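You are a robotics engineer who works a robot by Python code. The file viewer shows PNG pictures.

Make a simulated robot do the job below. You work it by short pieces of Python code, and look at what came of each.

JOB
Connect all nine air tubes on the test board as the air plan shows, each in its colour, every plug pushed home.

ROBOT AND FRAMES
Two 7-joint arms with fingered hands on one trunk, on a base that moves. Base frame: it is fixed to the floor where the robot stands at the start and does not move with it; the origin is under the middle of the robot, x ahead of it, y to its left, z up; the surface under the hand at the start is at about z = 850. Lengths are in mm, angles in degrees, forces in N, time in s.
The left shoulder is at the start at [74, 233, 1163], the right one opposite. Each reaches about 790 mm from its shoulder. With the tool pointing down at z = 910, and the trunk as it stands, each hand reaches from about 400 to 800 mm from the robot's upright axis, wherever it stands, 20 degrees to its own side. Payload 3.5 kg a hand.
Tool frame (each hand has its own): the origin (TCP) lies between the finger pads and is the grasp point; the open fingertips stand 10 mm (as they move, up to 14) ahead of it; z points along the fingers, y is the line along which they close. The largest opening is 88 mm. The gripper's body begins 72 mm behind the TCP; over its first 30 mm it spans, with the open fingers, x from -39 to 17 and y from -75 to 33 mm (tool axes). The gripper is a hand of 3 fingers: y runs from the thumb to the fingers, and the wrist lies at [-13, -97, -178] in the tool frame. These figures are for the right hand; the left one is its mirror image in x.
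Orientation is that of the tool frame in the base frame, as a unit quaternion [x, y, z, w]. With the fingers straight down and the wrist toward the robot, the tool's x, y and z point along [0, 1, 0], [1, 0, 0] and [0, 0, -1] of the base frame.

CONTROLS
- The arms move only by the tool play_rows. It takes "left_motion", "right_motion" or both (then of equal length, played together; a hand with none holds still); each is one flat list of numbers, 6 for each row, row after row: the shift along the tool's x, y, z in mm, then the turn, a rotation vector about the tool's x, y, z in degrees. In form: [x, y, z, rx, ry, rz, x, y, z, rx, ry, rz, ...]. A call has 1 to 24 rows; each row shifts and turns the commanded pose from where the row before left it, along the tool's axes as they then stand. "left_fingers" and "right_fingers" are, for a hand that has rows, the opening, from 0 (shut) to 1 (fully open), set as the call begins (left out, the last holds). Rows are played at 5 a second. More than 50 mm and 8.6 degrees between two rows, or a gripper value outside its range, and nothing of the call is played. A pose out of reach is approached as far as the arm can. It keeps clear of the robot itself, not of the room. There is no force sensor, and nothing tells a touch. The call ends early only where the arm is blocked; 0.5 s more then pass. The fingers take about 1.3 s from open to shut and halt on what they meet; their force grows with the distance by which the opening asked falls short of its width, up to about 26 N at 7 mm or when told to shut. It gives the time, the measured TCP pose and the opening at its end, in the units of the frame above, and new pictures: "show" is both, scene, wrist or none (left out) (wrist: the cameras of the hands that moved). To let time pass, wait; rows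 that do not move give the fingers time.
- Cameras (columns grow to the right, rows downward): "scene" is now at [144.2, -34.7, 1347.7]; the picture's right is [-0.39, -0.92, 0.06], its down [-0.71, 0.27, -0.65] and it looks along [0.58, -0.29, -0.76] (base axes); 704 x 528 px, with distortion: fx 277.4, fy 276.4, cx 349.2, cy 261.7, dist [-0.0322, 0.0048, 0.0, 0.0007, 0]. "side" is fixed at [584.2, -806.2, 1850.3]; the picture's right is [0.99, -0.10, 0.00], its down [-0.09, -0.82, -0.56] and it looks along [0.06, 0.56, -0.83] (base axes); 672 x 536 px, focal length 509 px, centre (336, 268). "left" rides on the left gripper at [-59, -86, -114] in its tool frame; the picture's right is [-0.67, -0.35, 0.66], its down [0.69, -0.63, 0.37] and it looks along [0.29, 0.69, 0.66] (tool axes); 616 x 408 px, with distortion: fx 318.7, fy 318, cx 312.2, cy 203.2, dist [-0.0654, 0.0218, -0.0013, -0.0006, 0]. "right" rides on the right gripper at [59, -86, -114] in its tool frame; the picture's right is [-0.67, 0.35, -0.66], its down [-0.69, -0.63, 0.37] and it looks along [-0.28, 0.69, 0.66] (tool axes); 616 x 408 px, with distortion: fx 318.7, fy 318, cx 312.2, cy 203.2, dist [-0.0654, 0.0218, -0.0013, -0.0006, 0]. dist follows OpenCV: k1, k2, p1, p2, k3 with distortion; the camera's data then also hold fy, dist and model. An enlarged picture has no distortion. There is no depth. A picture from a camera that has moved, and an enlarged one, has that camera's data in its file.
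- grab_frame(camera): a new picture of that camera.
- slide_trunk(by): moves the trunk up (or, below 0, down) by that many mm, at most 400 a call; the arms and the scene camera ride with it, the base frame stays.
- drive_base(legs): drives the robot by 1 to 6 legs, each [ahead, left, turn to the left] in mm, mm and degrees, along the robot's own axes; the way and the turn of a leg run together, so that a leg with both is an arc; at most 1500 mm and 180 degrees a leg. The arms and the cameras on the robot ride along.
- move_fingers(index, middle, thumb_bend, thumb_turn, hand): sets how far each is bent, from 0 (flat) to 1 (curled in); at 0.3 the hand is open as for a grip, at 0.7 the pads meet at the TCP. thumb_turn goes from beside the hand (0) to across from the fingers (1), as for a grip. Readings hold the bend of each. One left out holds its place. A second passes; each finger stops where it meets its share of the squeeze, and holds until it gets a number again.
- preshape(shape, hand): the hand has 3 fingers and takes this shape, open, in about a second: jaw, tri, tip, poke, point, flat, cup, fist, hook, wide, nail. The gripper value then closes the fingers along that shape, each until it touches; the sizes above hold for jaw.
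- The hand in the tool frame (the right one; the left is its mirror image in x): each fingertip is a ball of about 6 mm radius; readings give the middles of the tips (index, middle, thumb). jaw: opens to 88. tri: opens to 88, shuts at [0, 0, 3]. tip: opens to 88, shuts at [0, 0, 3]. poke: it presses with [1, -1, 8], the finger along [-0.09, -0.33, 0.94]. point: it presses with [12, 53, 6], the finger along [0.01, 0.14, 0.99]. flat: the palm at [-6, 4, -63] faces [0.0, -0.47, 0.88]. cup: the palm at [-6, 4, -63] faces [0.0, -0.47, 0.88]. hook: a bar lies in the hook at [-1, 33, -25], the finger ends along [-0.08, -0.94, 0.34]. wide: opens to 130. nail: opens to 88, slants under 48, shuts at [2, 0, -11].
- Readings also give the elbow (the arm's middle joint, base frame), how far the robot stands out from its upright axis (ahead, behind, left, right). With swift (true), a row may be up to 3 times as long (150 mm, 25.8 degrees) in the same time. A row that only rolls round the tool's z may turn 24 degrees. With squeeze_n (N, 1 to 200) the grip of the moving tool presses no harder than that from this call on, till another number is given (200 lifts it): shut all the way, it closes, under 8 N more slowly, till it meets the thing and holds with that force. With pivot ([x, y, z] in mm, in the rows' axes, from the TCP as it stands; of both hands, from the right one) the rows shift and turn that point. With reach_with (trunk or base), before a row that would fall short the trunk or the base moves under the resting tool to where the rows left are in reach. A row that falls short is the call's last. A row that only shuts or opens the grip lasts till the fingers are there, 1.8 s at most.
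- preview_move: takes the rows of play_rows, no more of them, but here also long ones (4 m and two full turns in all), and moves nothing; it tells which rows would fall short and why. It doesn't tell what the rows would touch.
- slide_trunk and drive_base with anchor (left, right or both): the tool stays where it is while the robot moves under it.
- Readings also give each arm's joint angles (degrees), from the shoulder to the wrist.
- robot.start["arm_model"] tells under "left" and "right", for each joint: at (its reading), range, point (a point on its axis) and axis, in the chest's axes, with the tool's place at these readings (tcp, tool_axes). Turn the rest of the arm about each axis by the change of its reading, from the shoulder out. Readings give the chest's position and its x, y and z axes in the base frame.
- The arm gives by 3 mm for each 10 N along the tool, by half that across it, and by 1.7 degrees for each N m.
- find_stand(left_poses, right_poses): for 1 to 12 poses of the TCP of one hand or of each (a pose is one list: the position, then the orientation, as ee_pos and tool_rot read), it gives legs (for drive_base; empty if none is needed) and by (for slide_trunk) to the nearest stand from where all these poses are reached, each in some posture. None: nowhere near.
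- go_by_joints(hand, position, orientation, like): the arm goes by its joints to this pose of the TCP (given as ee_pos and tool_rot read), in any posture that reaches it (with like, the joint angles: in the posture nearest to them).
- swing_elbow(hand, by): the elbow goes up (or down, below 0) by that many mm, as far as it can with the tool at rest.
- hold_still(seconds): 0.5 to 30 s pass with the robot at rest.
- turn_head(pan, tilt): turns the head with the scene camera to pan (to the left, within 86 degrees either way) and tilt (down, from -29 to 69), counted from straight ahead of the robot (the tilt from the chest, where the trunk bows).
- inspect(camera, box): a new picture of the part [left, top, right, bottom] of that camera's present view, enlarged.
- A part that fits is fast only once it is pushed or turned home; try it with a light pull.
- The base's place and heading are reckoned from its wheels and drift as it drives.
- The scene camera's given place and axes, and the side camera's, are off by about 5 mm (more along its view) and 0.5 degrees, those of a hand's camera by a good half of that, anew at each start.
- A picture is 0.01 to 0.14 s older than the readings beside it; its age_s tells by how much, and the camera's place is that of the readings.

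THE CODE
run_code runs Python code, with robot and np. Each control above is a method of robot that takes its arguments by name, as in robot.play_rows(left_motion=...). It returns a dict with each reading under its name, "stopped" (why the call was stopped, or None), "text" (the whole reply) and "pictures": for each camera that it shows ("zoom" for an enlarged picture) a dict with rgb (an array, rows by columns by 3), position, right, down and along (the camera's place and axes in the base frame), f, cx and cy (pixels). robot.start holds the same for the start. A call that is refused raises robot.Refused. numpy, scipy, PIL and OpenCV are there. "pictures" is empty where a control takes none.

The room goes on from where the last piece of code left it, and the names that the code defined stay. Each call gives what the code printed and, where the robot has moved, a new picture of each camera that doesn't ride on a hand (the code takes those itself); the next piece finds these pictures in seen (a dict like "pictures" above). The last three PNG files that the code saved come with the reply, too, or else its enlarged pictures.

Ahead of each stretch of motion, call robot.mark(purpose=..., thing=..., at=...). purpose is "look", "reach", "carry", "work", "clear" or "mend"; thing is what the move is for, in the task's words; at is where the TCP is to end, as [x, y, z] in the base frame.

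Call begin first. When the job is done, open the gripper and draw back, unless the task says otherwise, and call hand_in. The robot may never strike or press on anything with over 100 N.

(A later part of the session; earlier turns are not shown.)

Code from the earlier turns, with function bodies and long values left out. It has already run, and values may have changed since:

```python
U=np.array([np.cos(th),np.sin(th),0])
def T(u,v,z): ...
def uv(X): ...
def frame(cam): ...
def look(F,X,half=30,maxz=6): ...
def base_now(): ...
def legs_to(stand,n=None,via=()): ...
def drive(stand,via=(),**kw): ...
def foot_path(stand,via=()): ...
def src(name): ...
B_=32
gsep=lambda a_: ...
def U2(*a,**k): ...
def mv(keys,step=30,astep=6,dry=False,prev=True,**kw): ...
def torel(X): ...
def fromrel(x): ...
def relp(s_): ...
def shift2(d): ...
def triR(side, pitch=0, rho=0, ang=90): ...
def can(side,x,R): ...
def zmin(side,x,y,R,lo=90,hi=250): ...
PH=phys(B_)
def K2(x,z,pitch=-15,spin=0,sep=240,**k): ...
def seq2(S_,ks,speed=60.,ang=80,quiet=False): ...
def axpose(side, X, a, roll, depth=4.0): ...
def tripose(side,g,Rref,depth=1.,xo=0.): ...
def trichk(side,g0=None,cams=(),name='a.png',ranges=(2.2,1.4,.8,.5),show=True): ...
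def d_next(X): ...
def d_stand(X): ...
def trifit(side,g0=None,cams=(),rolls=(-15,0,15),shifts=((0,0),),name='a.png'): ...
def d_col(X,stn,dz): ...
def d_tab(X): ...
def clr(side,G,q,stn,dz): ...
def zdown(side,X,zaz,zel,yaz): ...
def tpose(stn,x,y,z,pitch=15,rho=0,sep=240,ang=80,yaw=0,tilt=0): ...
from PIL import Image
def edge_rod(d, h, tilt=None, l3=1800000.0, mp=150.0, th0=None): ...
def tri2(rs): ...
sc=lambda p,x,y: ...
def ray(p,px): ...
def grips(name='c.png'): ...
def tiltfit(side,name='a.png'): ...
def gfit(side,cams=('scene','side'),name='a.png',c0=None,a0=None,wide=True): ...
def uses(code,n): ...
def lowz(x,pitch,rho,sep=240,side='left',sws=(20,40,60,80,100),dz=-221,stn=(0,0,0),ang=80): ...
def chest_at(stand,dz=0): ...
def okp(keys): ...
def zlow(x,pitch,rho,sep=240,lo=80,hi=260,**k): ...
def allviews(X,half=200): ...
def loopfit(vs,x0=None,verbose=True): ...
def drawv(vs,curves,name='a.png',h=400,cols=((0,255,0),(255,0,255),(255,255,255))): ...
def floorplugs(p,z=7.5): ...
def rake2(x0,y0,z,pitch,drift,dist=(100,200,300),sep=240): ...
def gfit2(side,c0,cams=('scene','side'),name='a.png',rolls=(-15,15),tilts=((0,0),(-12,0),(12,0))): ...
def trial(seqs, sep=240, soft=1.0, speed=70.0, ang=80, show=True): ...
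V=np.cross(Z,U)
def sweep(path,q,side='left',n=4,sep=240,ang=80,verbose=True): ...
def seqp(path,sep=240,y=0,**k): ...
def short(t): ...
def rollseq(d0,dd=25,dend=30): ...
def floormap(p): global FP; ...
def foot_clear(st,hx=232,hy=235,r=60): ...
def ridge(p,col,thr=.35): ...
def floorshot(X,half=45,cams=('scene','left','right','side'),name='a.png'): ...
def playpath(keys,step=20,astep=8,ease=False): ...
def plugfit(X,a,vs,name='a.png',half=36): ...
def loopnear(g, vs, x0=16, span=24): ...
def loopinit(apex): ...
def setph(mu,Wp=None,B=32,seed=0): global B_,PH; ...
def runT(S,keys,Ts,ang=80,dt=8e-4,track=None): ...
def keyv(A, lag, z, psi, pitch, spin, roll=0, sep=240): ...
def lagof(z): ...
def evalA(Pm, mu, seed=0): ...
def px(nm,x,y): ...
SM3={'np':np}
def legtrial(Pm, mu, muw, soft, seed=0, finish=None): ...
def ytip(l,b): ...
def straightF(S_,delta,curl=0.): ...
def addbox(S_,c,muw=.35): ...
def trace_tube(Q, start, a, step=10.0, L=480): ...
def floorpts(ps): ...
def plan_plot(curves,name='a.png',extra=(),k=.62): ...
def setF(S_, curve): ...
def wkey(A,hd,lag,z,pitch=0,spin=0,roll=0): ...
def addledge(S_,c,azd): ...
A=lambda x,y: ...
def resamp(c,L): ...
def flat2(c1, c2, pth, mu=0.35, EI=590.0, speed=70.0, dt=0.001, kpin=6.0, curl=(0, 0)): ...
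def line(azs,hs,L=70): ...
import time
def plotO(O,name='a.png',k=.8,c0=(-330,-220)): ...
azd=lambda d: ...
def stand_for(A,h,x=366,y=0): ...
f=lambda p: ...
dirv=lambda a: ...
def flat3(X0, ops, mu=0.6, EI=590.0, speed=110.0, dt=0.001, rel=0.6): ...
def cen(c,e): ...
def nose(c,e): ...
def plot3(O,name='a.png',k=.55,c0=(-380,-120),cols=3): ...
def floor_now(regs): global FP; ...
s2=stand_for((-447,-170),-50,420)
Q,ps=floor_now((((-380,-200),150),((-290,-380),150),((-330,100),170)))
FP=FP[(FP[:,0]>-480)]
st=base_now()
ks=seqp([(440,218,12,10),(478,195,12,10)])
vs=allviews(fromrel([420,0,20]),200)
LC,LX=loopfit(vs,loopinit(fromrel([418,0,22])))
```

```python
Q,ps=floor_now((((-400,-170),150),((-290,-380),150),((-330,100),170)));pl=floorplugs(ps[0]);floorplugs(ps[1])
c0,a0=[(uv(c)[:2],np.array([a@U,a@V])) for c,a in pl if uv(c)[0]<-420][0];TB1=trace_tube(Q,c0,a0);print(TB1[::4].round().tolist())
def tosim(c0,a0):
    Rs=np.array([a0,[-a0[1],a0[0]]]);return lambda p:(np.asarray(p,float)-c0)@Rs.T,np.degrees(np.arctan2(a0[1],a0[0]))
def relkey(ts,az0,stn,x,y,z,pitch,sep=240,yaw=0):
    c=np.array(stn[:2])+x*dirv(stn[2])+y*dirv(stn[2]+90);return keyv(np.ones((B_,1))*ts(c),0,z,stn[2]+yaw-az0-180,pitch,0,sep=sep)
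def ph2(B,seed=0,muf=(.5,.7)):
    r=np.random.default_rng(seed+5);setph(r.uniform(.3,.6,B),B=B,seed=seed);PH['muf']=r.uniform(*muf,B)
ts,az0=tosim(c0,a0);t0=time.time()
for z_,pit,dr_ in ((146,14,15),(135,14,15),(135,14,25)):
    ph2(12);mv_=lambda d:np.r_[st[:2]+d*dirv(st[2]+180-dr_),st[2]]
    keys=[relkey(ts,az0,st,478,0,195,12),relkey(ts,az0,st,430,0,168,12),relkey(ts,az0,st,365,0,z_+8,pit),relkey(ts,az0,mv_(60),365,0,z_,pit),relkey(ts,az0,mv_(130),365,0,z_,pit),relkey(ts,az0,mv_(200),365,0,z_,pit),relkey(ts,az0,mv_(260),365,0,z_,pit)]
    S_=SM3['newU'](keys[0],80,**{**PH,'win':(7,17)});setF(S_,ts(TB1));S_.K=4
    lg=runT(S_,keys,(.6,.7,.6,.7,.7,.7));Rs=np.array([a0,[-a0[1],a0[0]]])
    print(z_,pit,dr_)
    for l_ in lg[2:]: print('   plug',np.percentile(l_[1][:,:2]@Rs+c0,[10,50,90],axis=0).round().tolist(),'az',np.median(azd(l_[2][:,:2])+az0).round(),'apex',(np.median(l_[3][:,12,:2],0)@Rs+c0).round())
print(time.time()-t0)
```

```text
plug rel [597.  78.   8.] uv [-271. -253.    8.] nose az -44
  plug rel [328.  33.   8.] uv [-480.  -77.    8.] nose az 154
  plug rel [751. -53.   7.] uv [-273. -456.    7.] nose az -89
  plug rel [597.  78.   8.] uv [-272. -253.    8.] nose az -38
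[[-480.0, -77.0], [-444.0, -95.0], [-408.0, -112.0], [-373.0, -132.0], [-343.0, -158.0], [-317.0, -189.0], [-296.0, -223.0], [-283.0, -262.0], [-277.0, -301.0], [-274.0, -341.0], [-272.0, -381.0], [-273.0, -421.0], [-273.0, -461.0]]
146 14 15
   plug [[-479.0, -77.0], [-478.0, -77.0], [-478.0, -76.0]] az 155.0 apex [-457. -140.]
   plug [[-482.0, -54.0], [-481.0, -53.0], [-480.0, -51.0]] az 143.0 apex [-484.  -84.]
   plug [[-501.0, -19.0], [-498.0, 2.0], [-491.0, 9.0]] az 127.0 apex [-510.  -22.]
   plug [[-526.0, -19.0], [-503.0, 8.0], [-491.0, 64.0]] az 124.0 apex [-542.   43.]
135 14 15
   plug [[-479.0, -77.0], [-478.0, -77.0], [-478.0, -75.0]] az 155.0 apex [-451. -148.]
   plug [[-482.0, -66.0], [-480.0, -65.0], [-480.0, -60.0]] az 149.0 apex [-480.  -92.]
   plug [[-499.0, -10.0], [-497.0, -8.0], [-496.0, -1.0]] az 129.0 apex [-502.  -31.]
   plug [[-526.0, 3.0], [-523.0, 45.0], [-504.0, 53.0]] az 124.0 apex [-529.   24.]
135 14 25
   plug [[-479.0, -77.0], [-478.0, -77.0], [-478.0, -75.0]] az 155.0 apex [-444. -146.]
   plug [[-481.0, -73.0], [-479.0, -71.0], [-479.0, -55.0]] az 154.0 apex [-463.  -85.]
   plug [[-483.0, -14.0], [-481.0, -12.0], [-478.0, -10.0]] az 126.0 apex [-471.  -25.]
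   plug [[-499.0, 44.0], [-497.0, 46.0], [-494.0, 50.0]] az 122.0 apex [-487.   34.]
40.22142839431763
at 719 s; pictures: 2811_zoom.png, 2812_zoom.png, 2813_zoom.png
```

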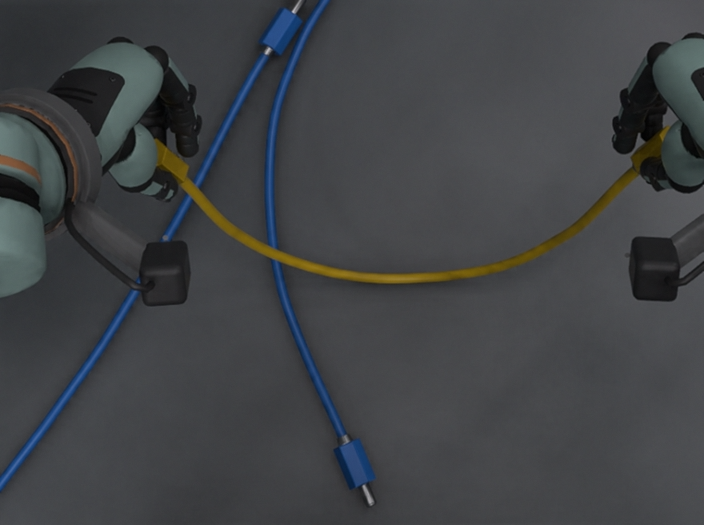

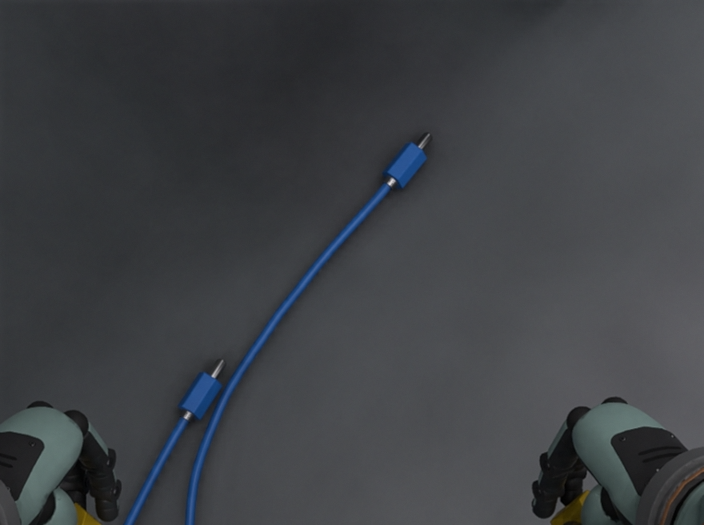

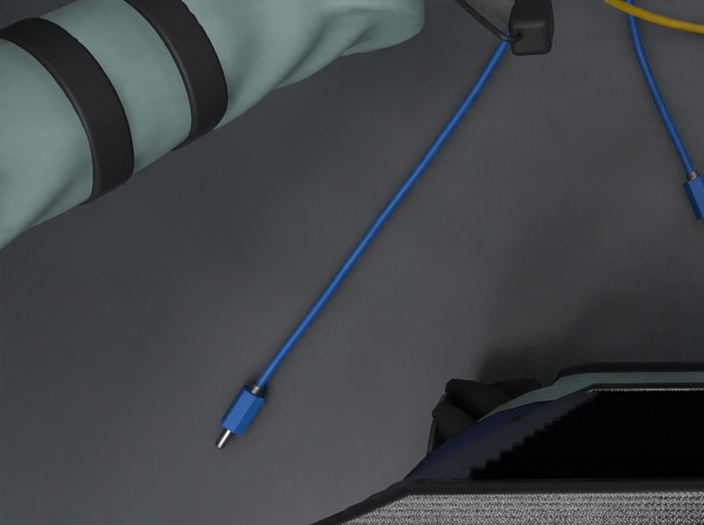

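```python
s3=np.r_[st[:2]+232*dirv(st[2]+155),st[2]];print(s3,foot_path(s3))
robot.mark(purpose='mend',thing='blue tube on the floor',at=T(*(s3[:2]+365*dirv(st[2])),137).round().tolist())
playpath(seqp([(440,170,12,10),(400,158,13,10),(365,137,14,10)]),step=16)
r=drive(s3);st=base_now()
vs=allviews(fromrel([440,0,20]),200);LC,LX=loopfit(vs,loopinit(fromrel([470,0,3])));drawv(vs[:3],[LC],'a.png');pl=floorplugs(vs[2]);grips('c.png')
```

```text
[-776.85  376.6   -49.86] [-54]
left 8 rows t 720.7 pinch [365.7 119.7 149.5] miss [-0.4 -1.5  0. ] 0.5 deg q [ 33  18 -50  51  -8 -18  74]
right 8 rows t 720.7 pinch [ 364.  -119.3  150.1] miss [0.6 1.2 0.6] 0.3 deg q [ 32  18 -49  51  -7 -18  71]
t 723.5 base [-775.63  382.36  -49.76] L [-448.78  178.45  140.5 ] R [-631.25   24.12  140.9 ]
loop (robot frame): [[366, 121, 137], [389, 91, 69], [445, 53, 31], [465, 20, 21], [470, -18, 14], [452, -51, 11], [423, -76, 17], [368, -106, 61], [370, -125, 133]] seen [48, 51, 53, 3]
  plug rel [455.  -4.   8.] uv [-485.   33.    8.] nose az 121
  plug rel [406. 229.   8.] uv [-338.  220.    8.] nose az 97
left 7.0 [0.66, 0.64, 0.7, 1.0] [[-6.7, 8.7, 3.6], [9.5, 13.8, 3.2], [1.2, -11.2, 4.6]]
right 5.7 [0.62, 0.6, 0.66, 1.0] [[9.3, 11.0, 4.8], [-6.5, 15.8, 5.3], [-0.5, -7.3, 0.8]]
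at 728 s; pictures: scene, side, a.png, c.png
```

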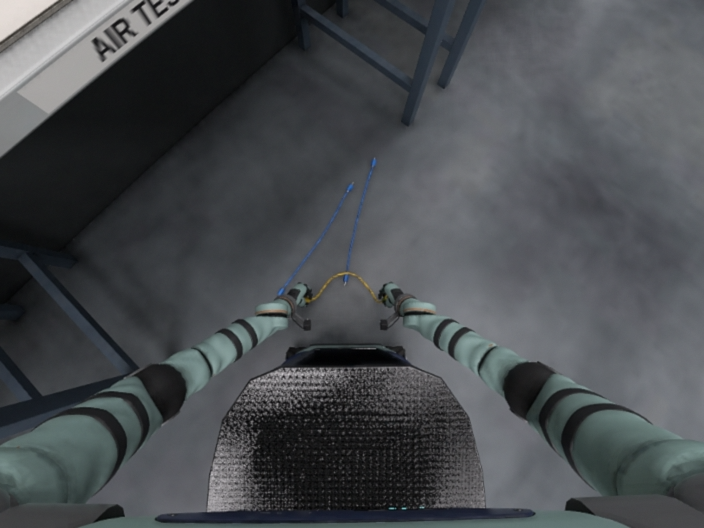

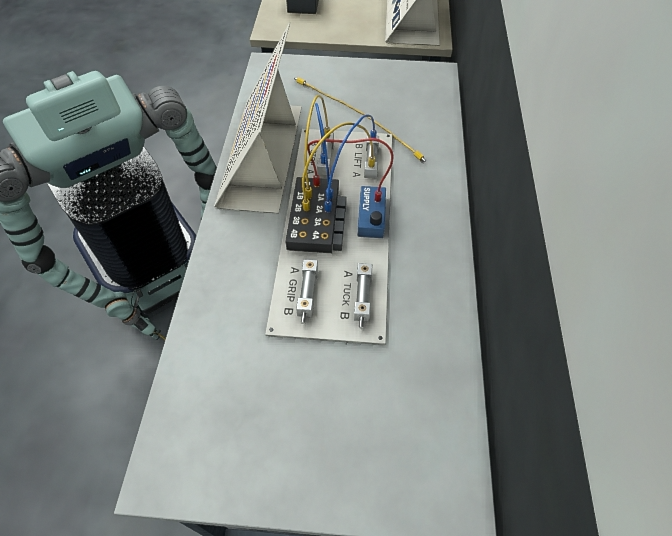

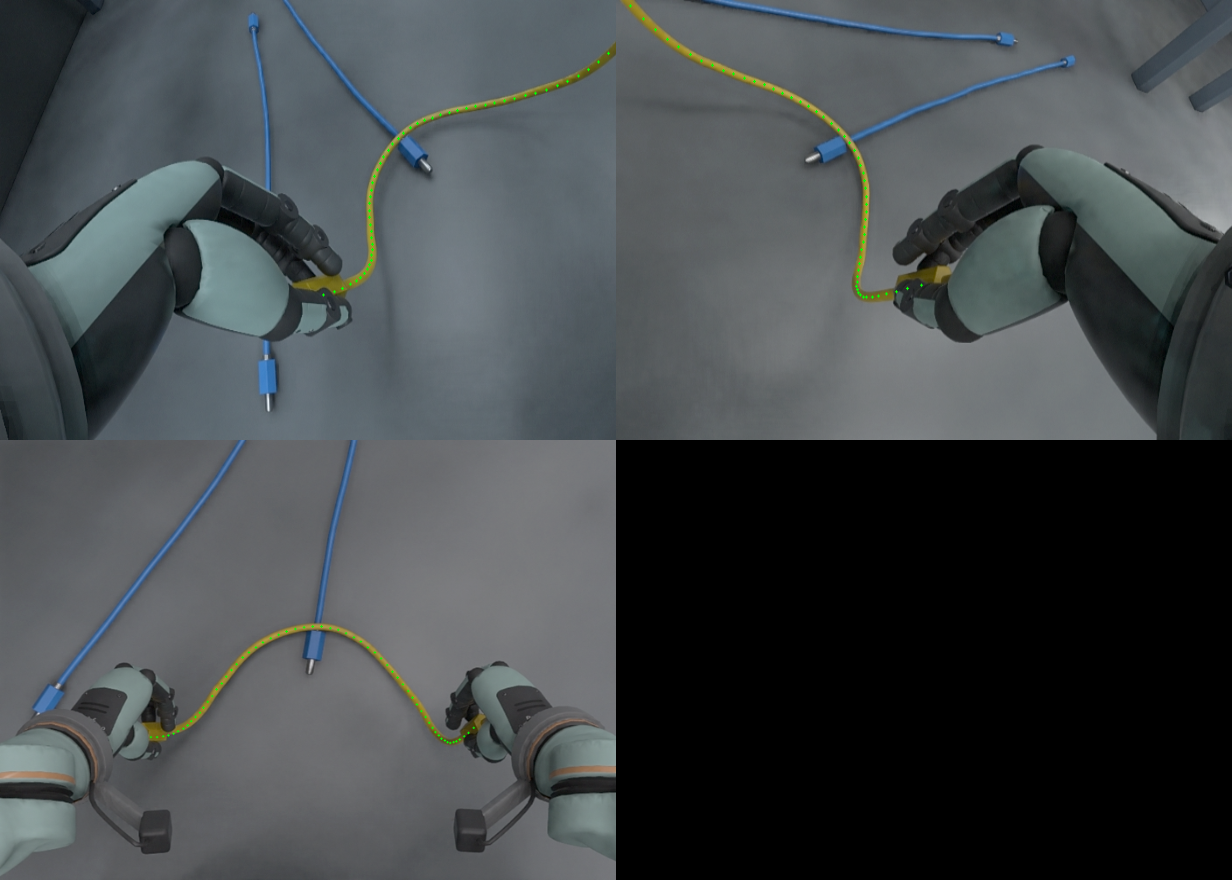

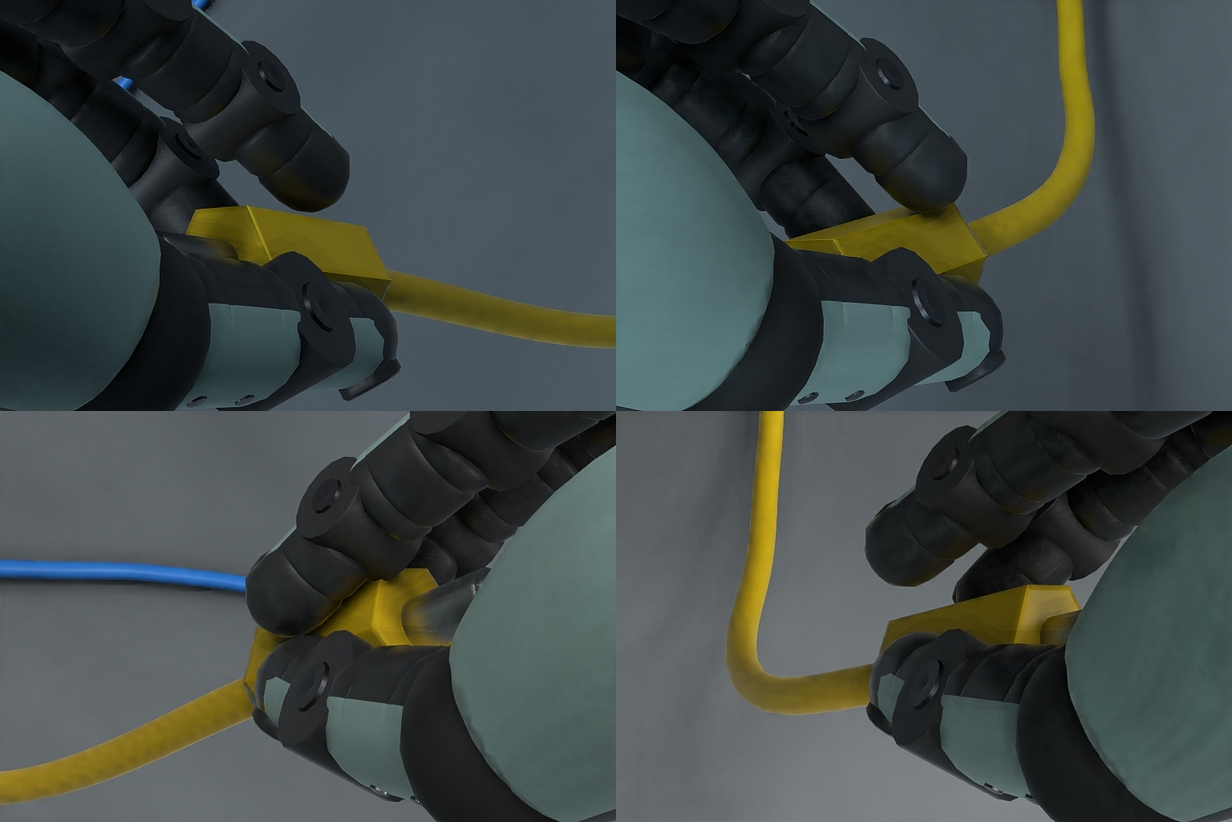

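```python
Q,ps=floor_now((((-430,-60),150),((-290,-300),150),((-330,100),170)));keep=np.array([torel(T(*q,0))[0]>260 for q in Q]);Q=Q[keep];FP=Q[::3]
for p in ps: floorplugs(p)
TB1=trace_tube(Q,(-485,33),dirv(121));TB2=trace_tube(Q,(-338,220),dirv(97));print(TB1[::6].round().tolist(),TB2[::6].round().tolist())
def raketrial(c0,a0,curve,stands,xh=365,z_=137,B=12,x0=478,seed=0):
    ts,az0=tosim(np.array(c0,float),a0);ph2(B,seed);s0=stands[0];Rs=np.array([a0,[-a0[1],a0[0]]])
    keys=[relkey(ts,az0,s0,x0,0,195,12),relkey(ts,az0,s0,x0-38,0,170,12),relkey(ts,az0,s0,xh,0,z_,14)];Ts=[.5,.6]
    for a,b in zip(stands,stands[1:]):
        for k in (.5,1): keys.append(relkey(ts,az0,a+(b-a)*k,xh,0,z_,14));Ts.append(.6)
    S_=SM3['newU'](keys[0],80,**{**PH,'win':(7,17)});setF(S_,ts(curve));lg=runT(S_,keys,Ts)
    for l_ in lg[1:]: print('   plug',np.percentile(l_[1][:,:2]@Rs+c0,[10,50,90],axis=0).round().tolist(),'az',np.median((azd(l_[2][:,:2])+az0)%360).round(),'apex',(np.median(l_[3][:,12,:2],0)@Rs+c0).round())
    return lg
for name,pts in {'a':[((-310,205),-12),((-430,185),5),((-535,85),22)],'b':[((-310,195),-12),((-430,170),0),((-535,85),10)],'c':[((-310,205),-12),((-535,90),25)]}.items():
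    sts=[stand_for(A,h,445 if i==0 else 472) for i,(A,h) in enumerate(pts)];print(name,np.round(sts).tolist(),[round(min(foot_clear(a+(b-a)*k) for k in np.linspace(0,1,8))) for a,b in zip(sts,sts[1:])]);lg=raketrial((-338,220),dirv(97),TB2,sts)
```

```text
plug rel [453.  -4.   8.] uv [-486.   34.    8.] nose az 120
  plug rel [ 916. -117.    7.] uv [-273. -392.    7.] nose az -66
  plug rel [808. -22.   8.] uv [-270. -249.    8.] nose az -81
  plug rel [453.  -4.   8.] uv [-486.   34.    8.] nose az 120
  plug rel [406. 229.   7.] uv [-338.  220.    7.] nose az 97
[[-485.0, 33.0], [-455.0, -19.0], [-424.0, -70.0], [-396.0, -123.0], [-368.0, -177.0], [-343.0, -231.0], [-318.0, -286.0], [-295.0, -341.0], [-272.0, -397.0]] [[-338.0, 220.0], [-332.0, 160.0], [-327.0, 101.0], [-322.0, 41.0], [-316.0, -19.0], [-307.0, -78.0], [-294.0, -137.0], [-280.0, -195.0], [-269.0, -254.0]]
a [[-745.0, 298.0, -12.0], [-900.0, 144.0, 5.0], [-973.0, -92.0, 22.0]] [65, 159]
   plug [[-337.0, 220.0], [-337.0, 220.0], [-337.0, 220.0]] az 92.0 apex [-303.  205.]
   plug [[-378.0, 213.0], [-376.0, 214.0], [-375.0, 214.0]] az 97.0 apex [-361.  198.]
   plug [[-457.0, 190.0], [-449.0, 192.0], [-449.0, 195.0]] az 118.0 apex [-434.  186.]
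   plug [[-513.0, 151.0], [-509.0, 154.0], [-507.0, 165.0]] az 133.0 apex [-492.  150.]
   plug [[-574.0, 96.0], [-565.0, 98.0], [-562.0, 108.0]] az 153.0 apex [-545.   95.]
b [[-745.0, 288.0, -12.0], [-902.0, 170.0, 0.0], [-1000.0, 3.0, 10.0]] [61, 171]
   plug [[-337.0, 220.0], [-337.0, 220.0], [-337.0, 220.0]] az 92.0 apex [-303.  196.]
   plug [[-382.0, 212.0], [-380.0, 213.0], [-379.0, 213.0]] az 98.0 apex [-364.  188.]
   plug [[-458.0, 190.0], [-450.0, 191.0], [-450.0, 192.0]] az 114.0 apex [-433.  172.]
   plug [[-513.0, 155.0], [-507.0, 158.0], [-507.0, 162.0]] az 131.0 apex [-489.  141.]
   plug [[-574.0, 109.0], [-562.0, 111.0], [-562.0, 114.0]] az 145.0 apex [-542.   96.]
c [[-745.0, 298.0, -12.0], [-963.0, -109.0, 25.0]] [65]
   plug [[-337.0, 220.0], [-337.0, 220.0], [-337.0, 220.0]] az 92.0 apex [-303.  205.]
   plug [[-424.0, 193.0], [-422.0, 194.0], [-421.0, 194.0]] az 116.0 apex [-399.  164.]
   plug [[-561.0, 103.0], [-554.0, 107.0], [-511.0, 142.0]] az 149.0 apex [-535.   84.]
at 732 s; pictures: 2827_zoom.png, 2828_zoom.png, 2829_zoom.png
```

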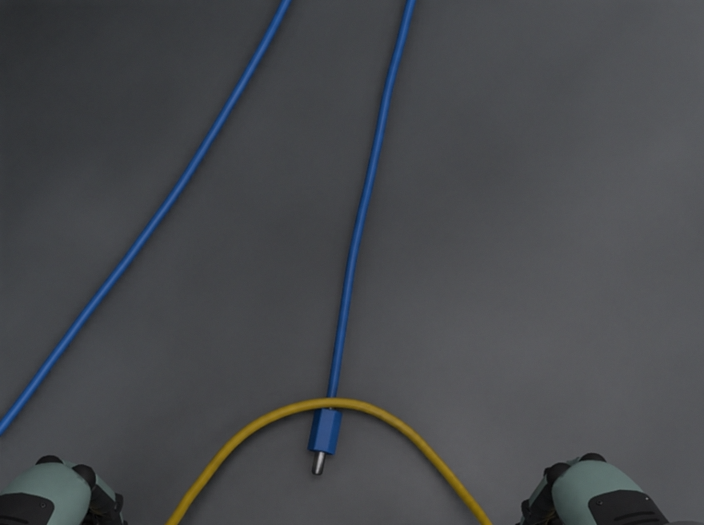

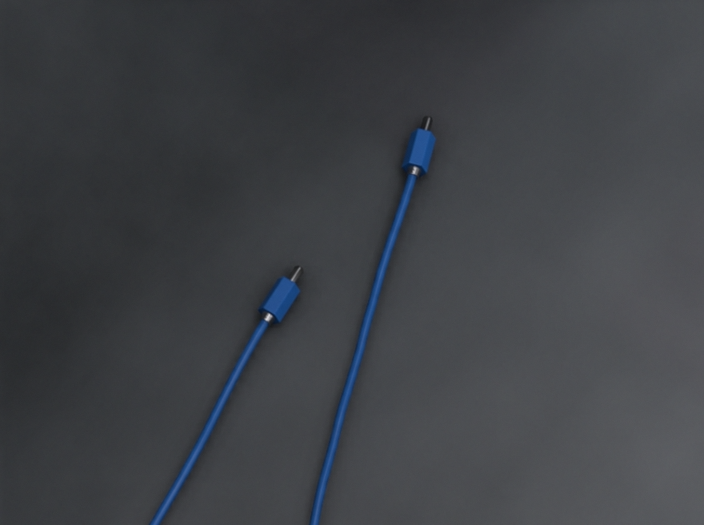

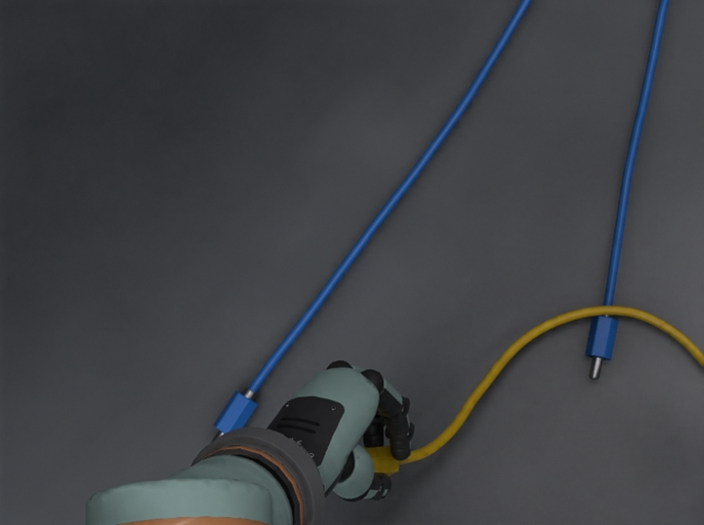

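```python
s4=np.r_[st[:2]+36*dirv(108),st[2]];robot.mark(purpose='mend',thing='blue tube on the floor',at=T(*(s4[:2]+365*dirv(st[2])),137).round().tolist())
r=drive(s4);st=base_now()
ks=seqp([(410,160,13,10),(455,190,12,10),(478,222,12,10)]);print(okp(ks)[0]);playpath(ks,step=20)
robot.hold_still(seconds=0.5)
vs=allviews(fromrel([440,0,20]),200);LC,LX=loopfit(vs,loopinit(fromrel([440,0,45])));drawv(vs[:3],[LC],'a.png');pl=floorplugs(vs[2]);grips('c.png')
```

```text
t 734.4 base [-786.99  417.3   -49.86] L [-459.31  213.17  139.5 ] R [-643.84   60.34  139.6 ]
True
left 8 rows t 737.6 pinch [476.1 120.8 233.9] miss [-0.5  1.1 -0.6] 0.2 deg q [ 45  31 -58  70  19 -34  72]
right 8 rows t 737.6 pinch [ 478.  -119.4  234.1] miss [ 1.3  0.1 -0.4] 0.3 deg q [ 44  30 -56  69  20 -35  69]
loop (robot frame): [[476, 124, 221], [475, 102, 145], [468, 63, 78], [463, 33, 54], [459, -4, 43], [456, -42, 51], [454, -72, 76], [459, -107, 146], [483, -123, 217]] seen [42, 48, 53, 0]
  plug rel [451.  -8.   8.] uv [-502.   68.    8.] nose az 120
  plug rel [439. 216.   8.] uv [-339.  221.    8.] nose az 98
left 6.6 [0.68, 0.65, 0.7, 1.0] [[-6.9, 9.1, 3.4], [8.6, 11.8, 2.7], [1.2, -11.2, 4.6]]
right 5.7 [0.62, 0.6, 0.66, 1.0] [[9.3, 11.0, 4.8], [-6.5, 15.8, 5.3], [-0.5, -7.3, 0.8]]
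at 738 s; pictures: scene, side, a.png, c.png
```

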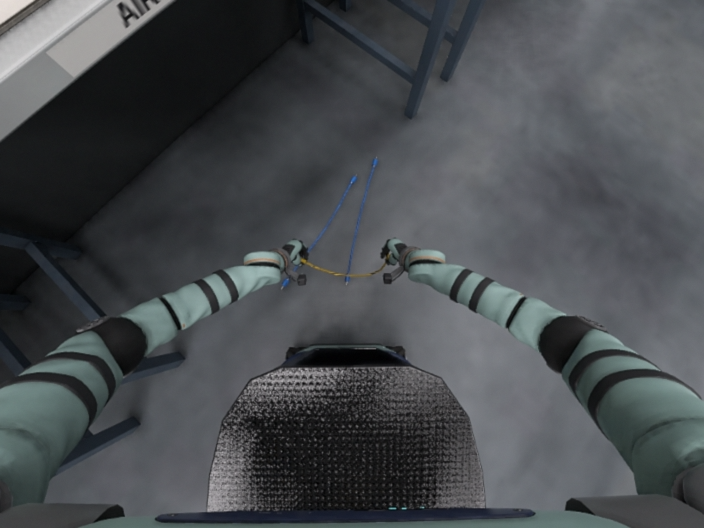

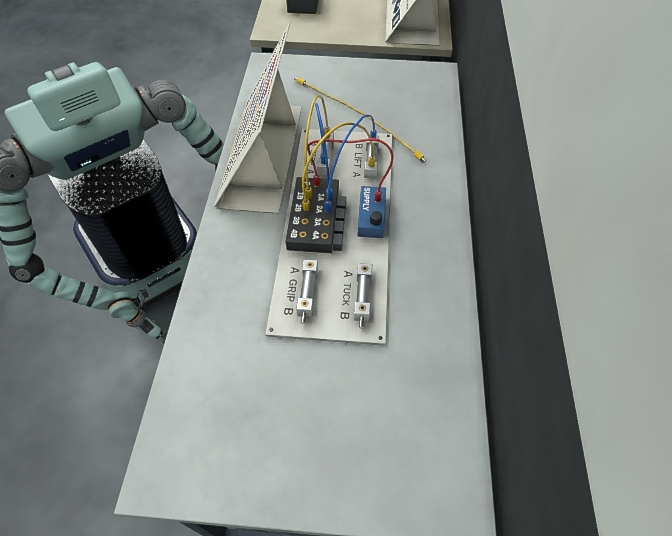

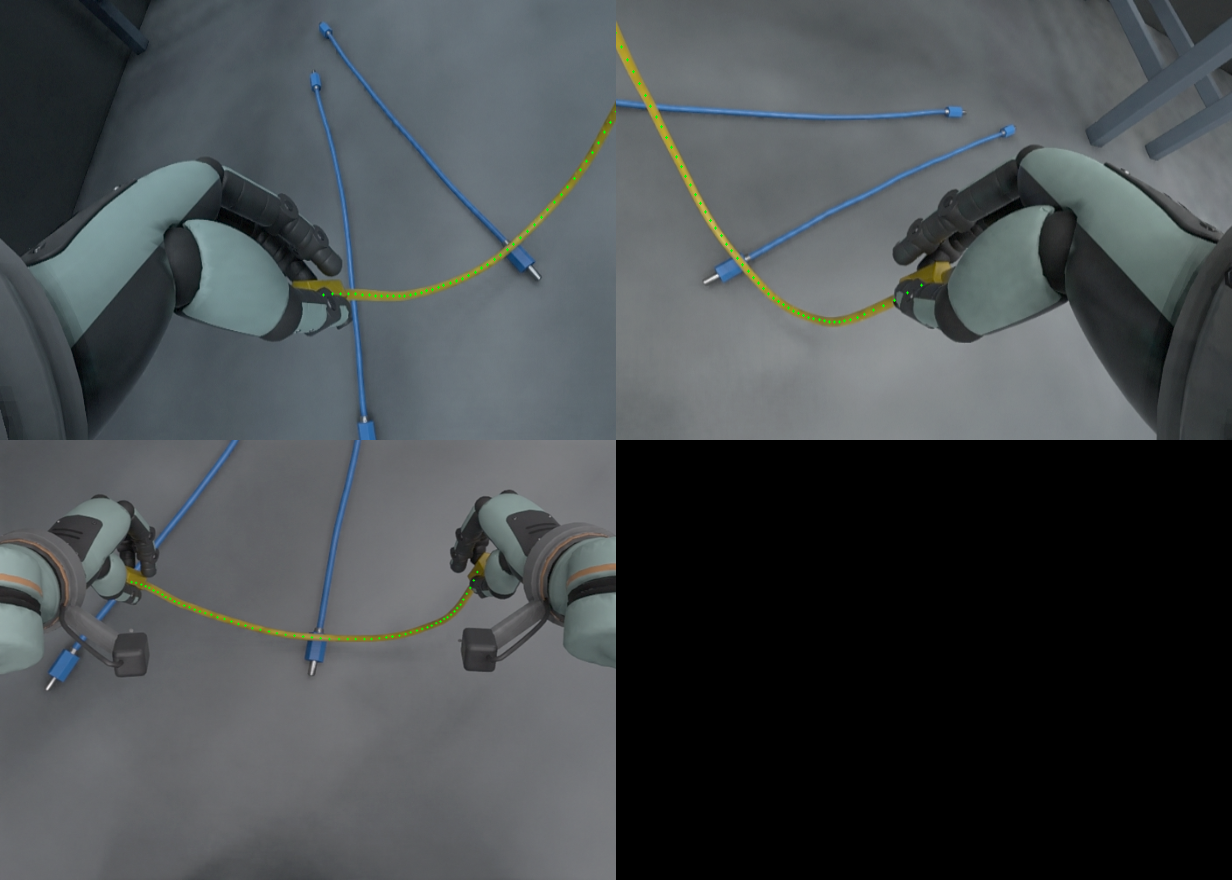

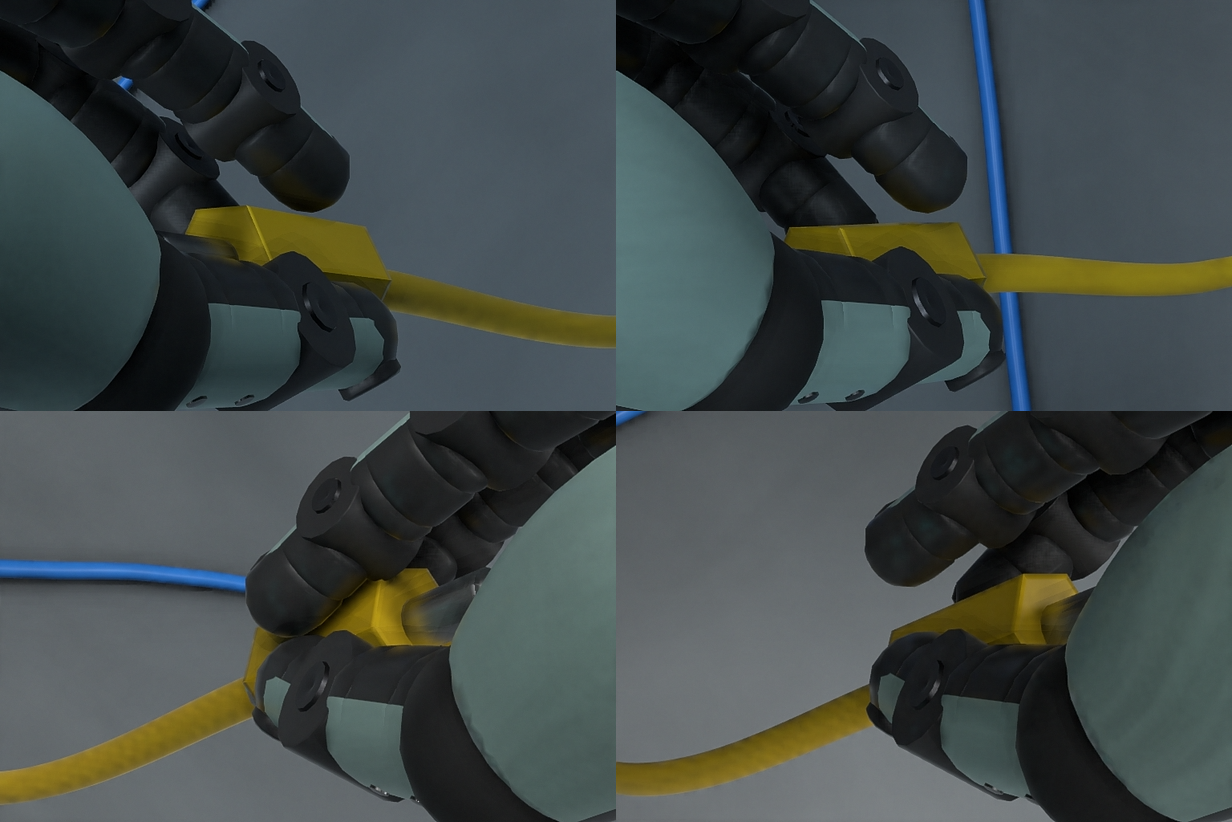

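```python
Q,ps=floor_now((((-440,-30),150),((-290,-300),150),((-330,100),170)));keep=np.array([torel(T(*q,0))[0]>260 for q in Q]);Q=Q[keep];FP=Q[::3]
TB1=trace_tube(Q,(-502,68),dirv(120));TB2=trace_tube(Q,(-339,221),dirv(97));print(TB1[::6].round().tolist())
for name,pts in {'a':[((-310,212),-20),((-410,198),-6),((-520,128),10)],'b':[((-310,200),-20),((-520,125),5)]}.items():
    sts=[stand_for(A,h,458 if i==0 else 472) for i,(A,h) in enumerate(pts)];print(name,np.round(sts).tolist(),foot_path(sts[0],),[round(min(foot_clear(a+(b-a)*k) for k in np.linspace(0,1,8))) for a,b in zip(sts,sts[1:])]);lg=raketrial((-339,221),dirv(97),TB2,sts)
Image.new('RGB',(8,8)).save('a.png')
```

```text
[[-502.0, 68.0], [-472.0, 16.0], [-442.0, -36.0], [-415.0, -89.0], [-387.0, -142.0], [-361.0, -196.0], [-335.0, -251.0], [-311.0, -306.0], [-288.0, -361.0]]
a [[-740.0, 369.0, -20.0], [-879.0, 247.0, -6.0], [-985.0, 46.0, 10.0]] [85] [85, 150]
   plug [[-337.0, 221.0], [-337.0, 221.0], [-337.0, 221.0]] az 87.0 apex [-313.  218.]
   plug [[-378.0, 215.0], [-373.0, 216.0], [-372.0, 216.0]] az 97.0 apex [-358.  213.]
   plug [[-434.0, 200.0], [-431.0, 201.0], [-430.0, 201.0]] az 114.0 apex [-414.  201.]
   plug [[-489.0, 173.0], [-487.0, 173.0], [-485.0, 174.0]] az 125.0 apex [-470.  175.]
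   plug [[-547.0, 131.0], [-544.0, 132.0], [-544.0, 133.0]] az 139.0 apex [-528.  137.]
b [[-740.0, 357.0, -20.0], [-990.0, 84.0, 5.0]] [80] [80]
   plug [[-337.0, 221.0], [-337.0, 221.0], [-336.0, 221.0]] az 86.0 apex [-313.  205.]
   plug [[-422.0, 200.0], [-416.0, 202.0], [-415.0, 203.0]] az 112.0 apex [-402.  174.]
   plug [[-539.0, 143.0], [-537.0, 145.0], [-535.0, 147.0]] az 140.0 apex [-520.  123.]
at 738 s; pictures: a.png
```

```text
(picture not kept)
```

```python
sts=[stand_for((-308,202),-20,460),stand_for((-520,125),5,472)]
robot.mark(purpose='mend',thing='blue tube on the floor',at=T(*(sts[0][:2]+478*dirv(-20)),222).round().tolist())
r=drive(sts[0]);st=base_now();robot.hold_still(seconds=0.6)
vs=allviews(fromrel([440,0,20]),200);LC,LX=loopfit(vs,loopinit(fromrel([459,0,45])));drawv(vs[:3],[LC],'a.png');pl=floorplugs(vs[2])
```

```text
t 741.0 base [-745.58  358.35  -18.86] L [-248.78  321.39  224.  ] R [-325.59   92.75  225.3 ]
loop (robot frame): [[481, 129, 221], [479, 107, 145], [472, 68, 78], [466, 37, 54], [462, 0, 44], [460, -38, 52], [459, -69, 76], [466, -105, 145], [487, -119, 218]] seen [42, 48, 53, 0]
  plug rel [430.   8.   8.] uv [-336.  227.    8.] nose az 98
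  plug rel [ 331. -194.    8.] uv [-495.   68.    8.] nose az 121
at 742 s; pictures: scene, side, a.png
```

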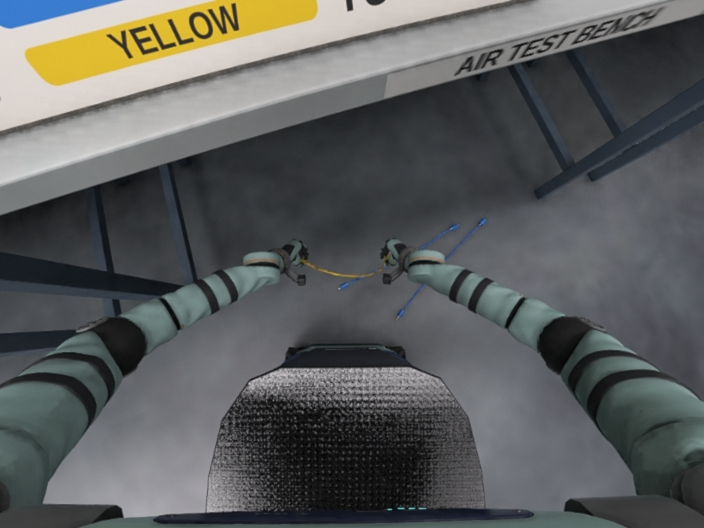

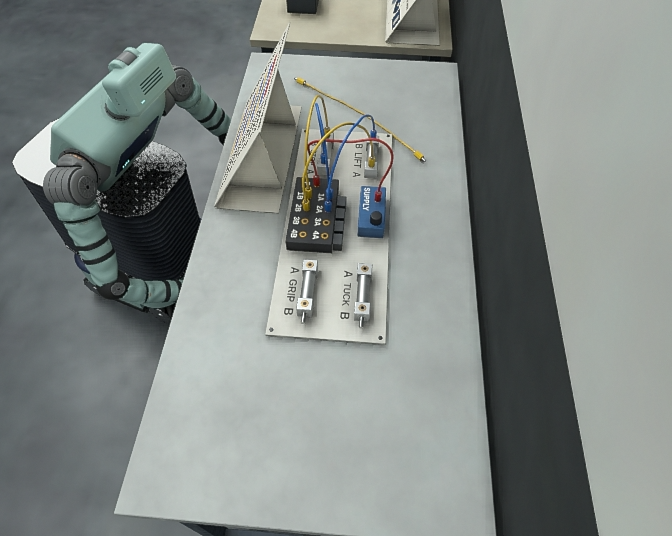

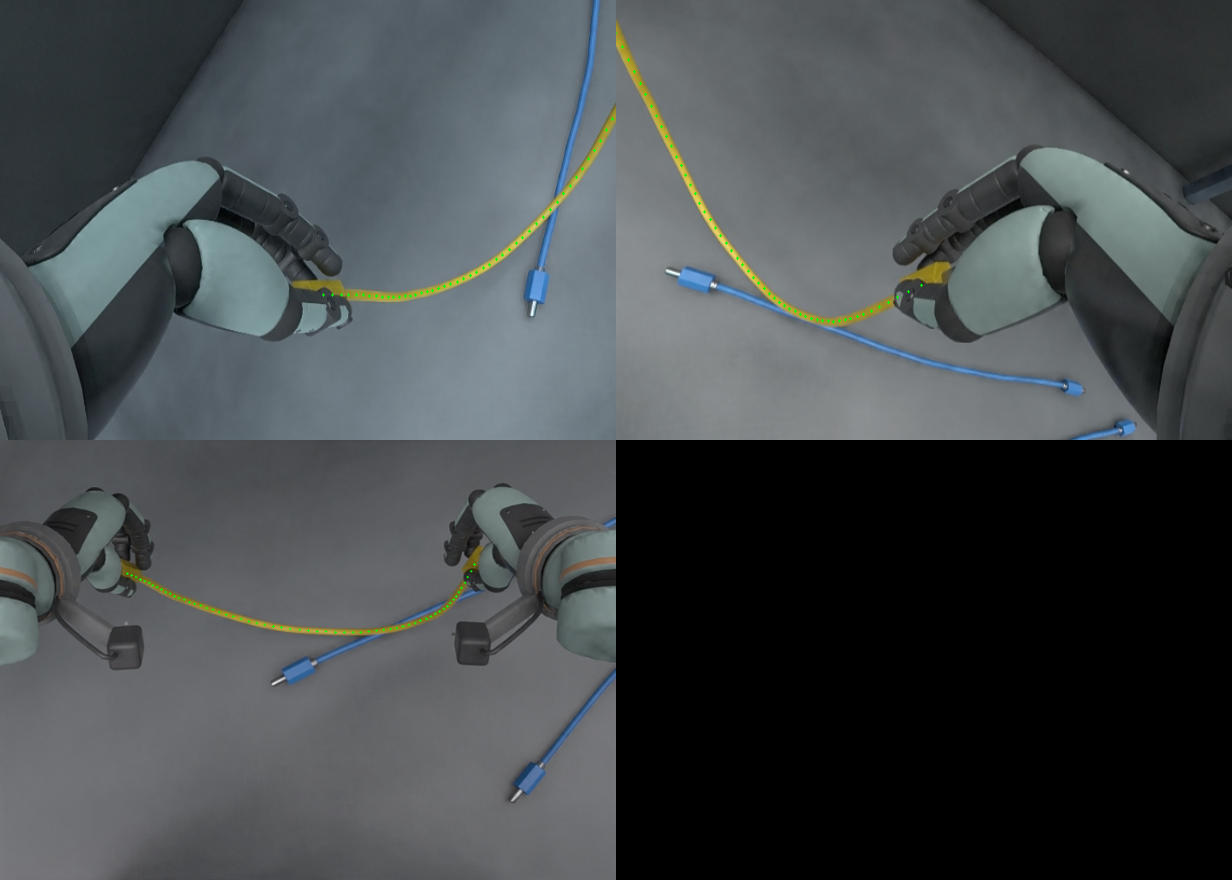

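```python
s5=stand_for((-514,126),5,472);print(s5,legs_to(s5))
robot.mark(purpose='mend',thing='blue tube on the floor',at=T(*(s5[:2]+365*dirv(5)),137).round().tolist())
ks=seqp([(478,174,12,10),(440,166,12,10),(400,155,13,10),(365,137,14,10)]);print(okp(ks)[0]);playpath(ks,step=18)
r=drive(s5);st=base_now()
vs=allviews(fromrel([440,0,20]),200);LC,LX=loopfit(vs,loopinit(fromrel([470,0,3])));drawv(vs[:3],[LC],'a.png');pl=floorplugs(vs[2]);grips('c.png')
```

```text
[-984.2    84.86    5.  ] [[-85.95114886946511, -160.20660193519862, 11.927946679159856], [-117.20704778195308, -138.98296027154942, 11.927946679159856]]
True
left 10 rows t 744.6 pinch [363.8 121.3 150. ] miss [-0.5  1.   0.5] 0.3 deg q [ 31  18 -48  52  -8 -18  70]
right 10 rows t 744.6 pinch [ 366.3 -120.3  148.3] miss [ 1.6 -0.3 -1.2] 0.3 deg q [ 30  17 -46  52  -6 -17  66]
t 748.3 base [-984.43   83.16    5.74] L [-634.1  237.3  139.7] R [-609.3    -3.33  139.8 ]
loop (robot frame): [[363, 121, 136], [382, 96, 66], [437, 59, 26], [457, 27, 16], [460, -12, 10], [444, -47, 8], [418, -75, 14], [366, -110, 59], [368, -127, 132]] seen [48, 50, 53, 2]
  plug rel [480. -62.   8.] uv [-501.   70.    8.] nose az -148
  plug rel [444.  15.   8.] uv [-544.  142.    8.] nose az 149
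left 6.7 [0.68, 0.65, 0.7, 1.0] [[-6.9, 9.1, 3.4], [8.6, 11.8, 2.7], [1.2, -11.2, 4.6]]
right 5.8 [0.62, 0.6, 0.65, 1.0] [[9.3, 11.0, 4.8], [-6.5, 15.8, 5.3], [-0.5, -7.3, 0.8]]
at 754 s; pictures: scene, side, a.png, c.png
```

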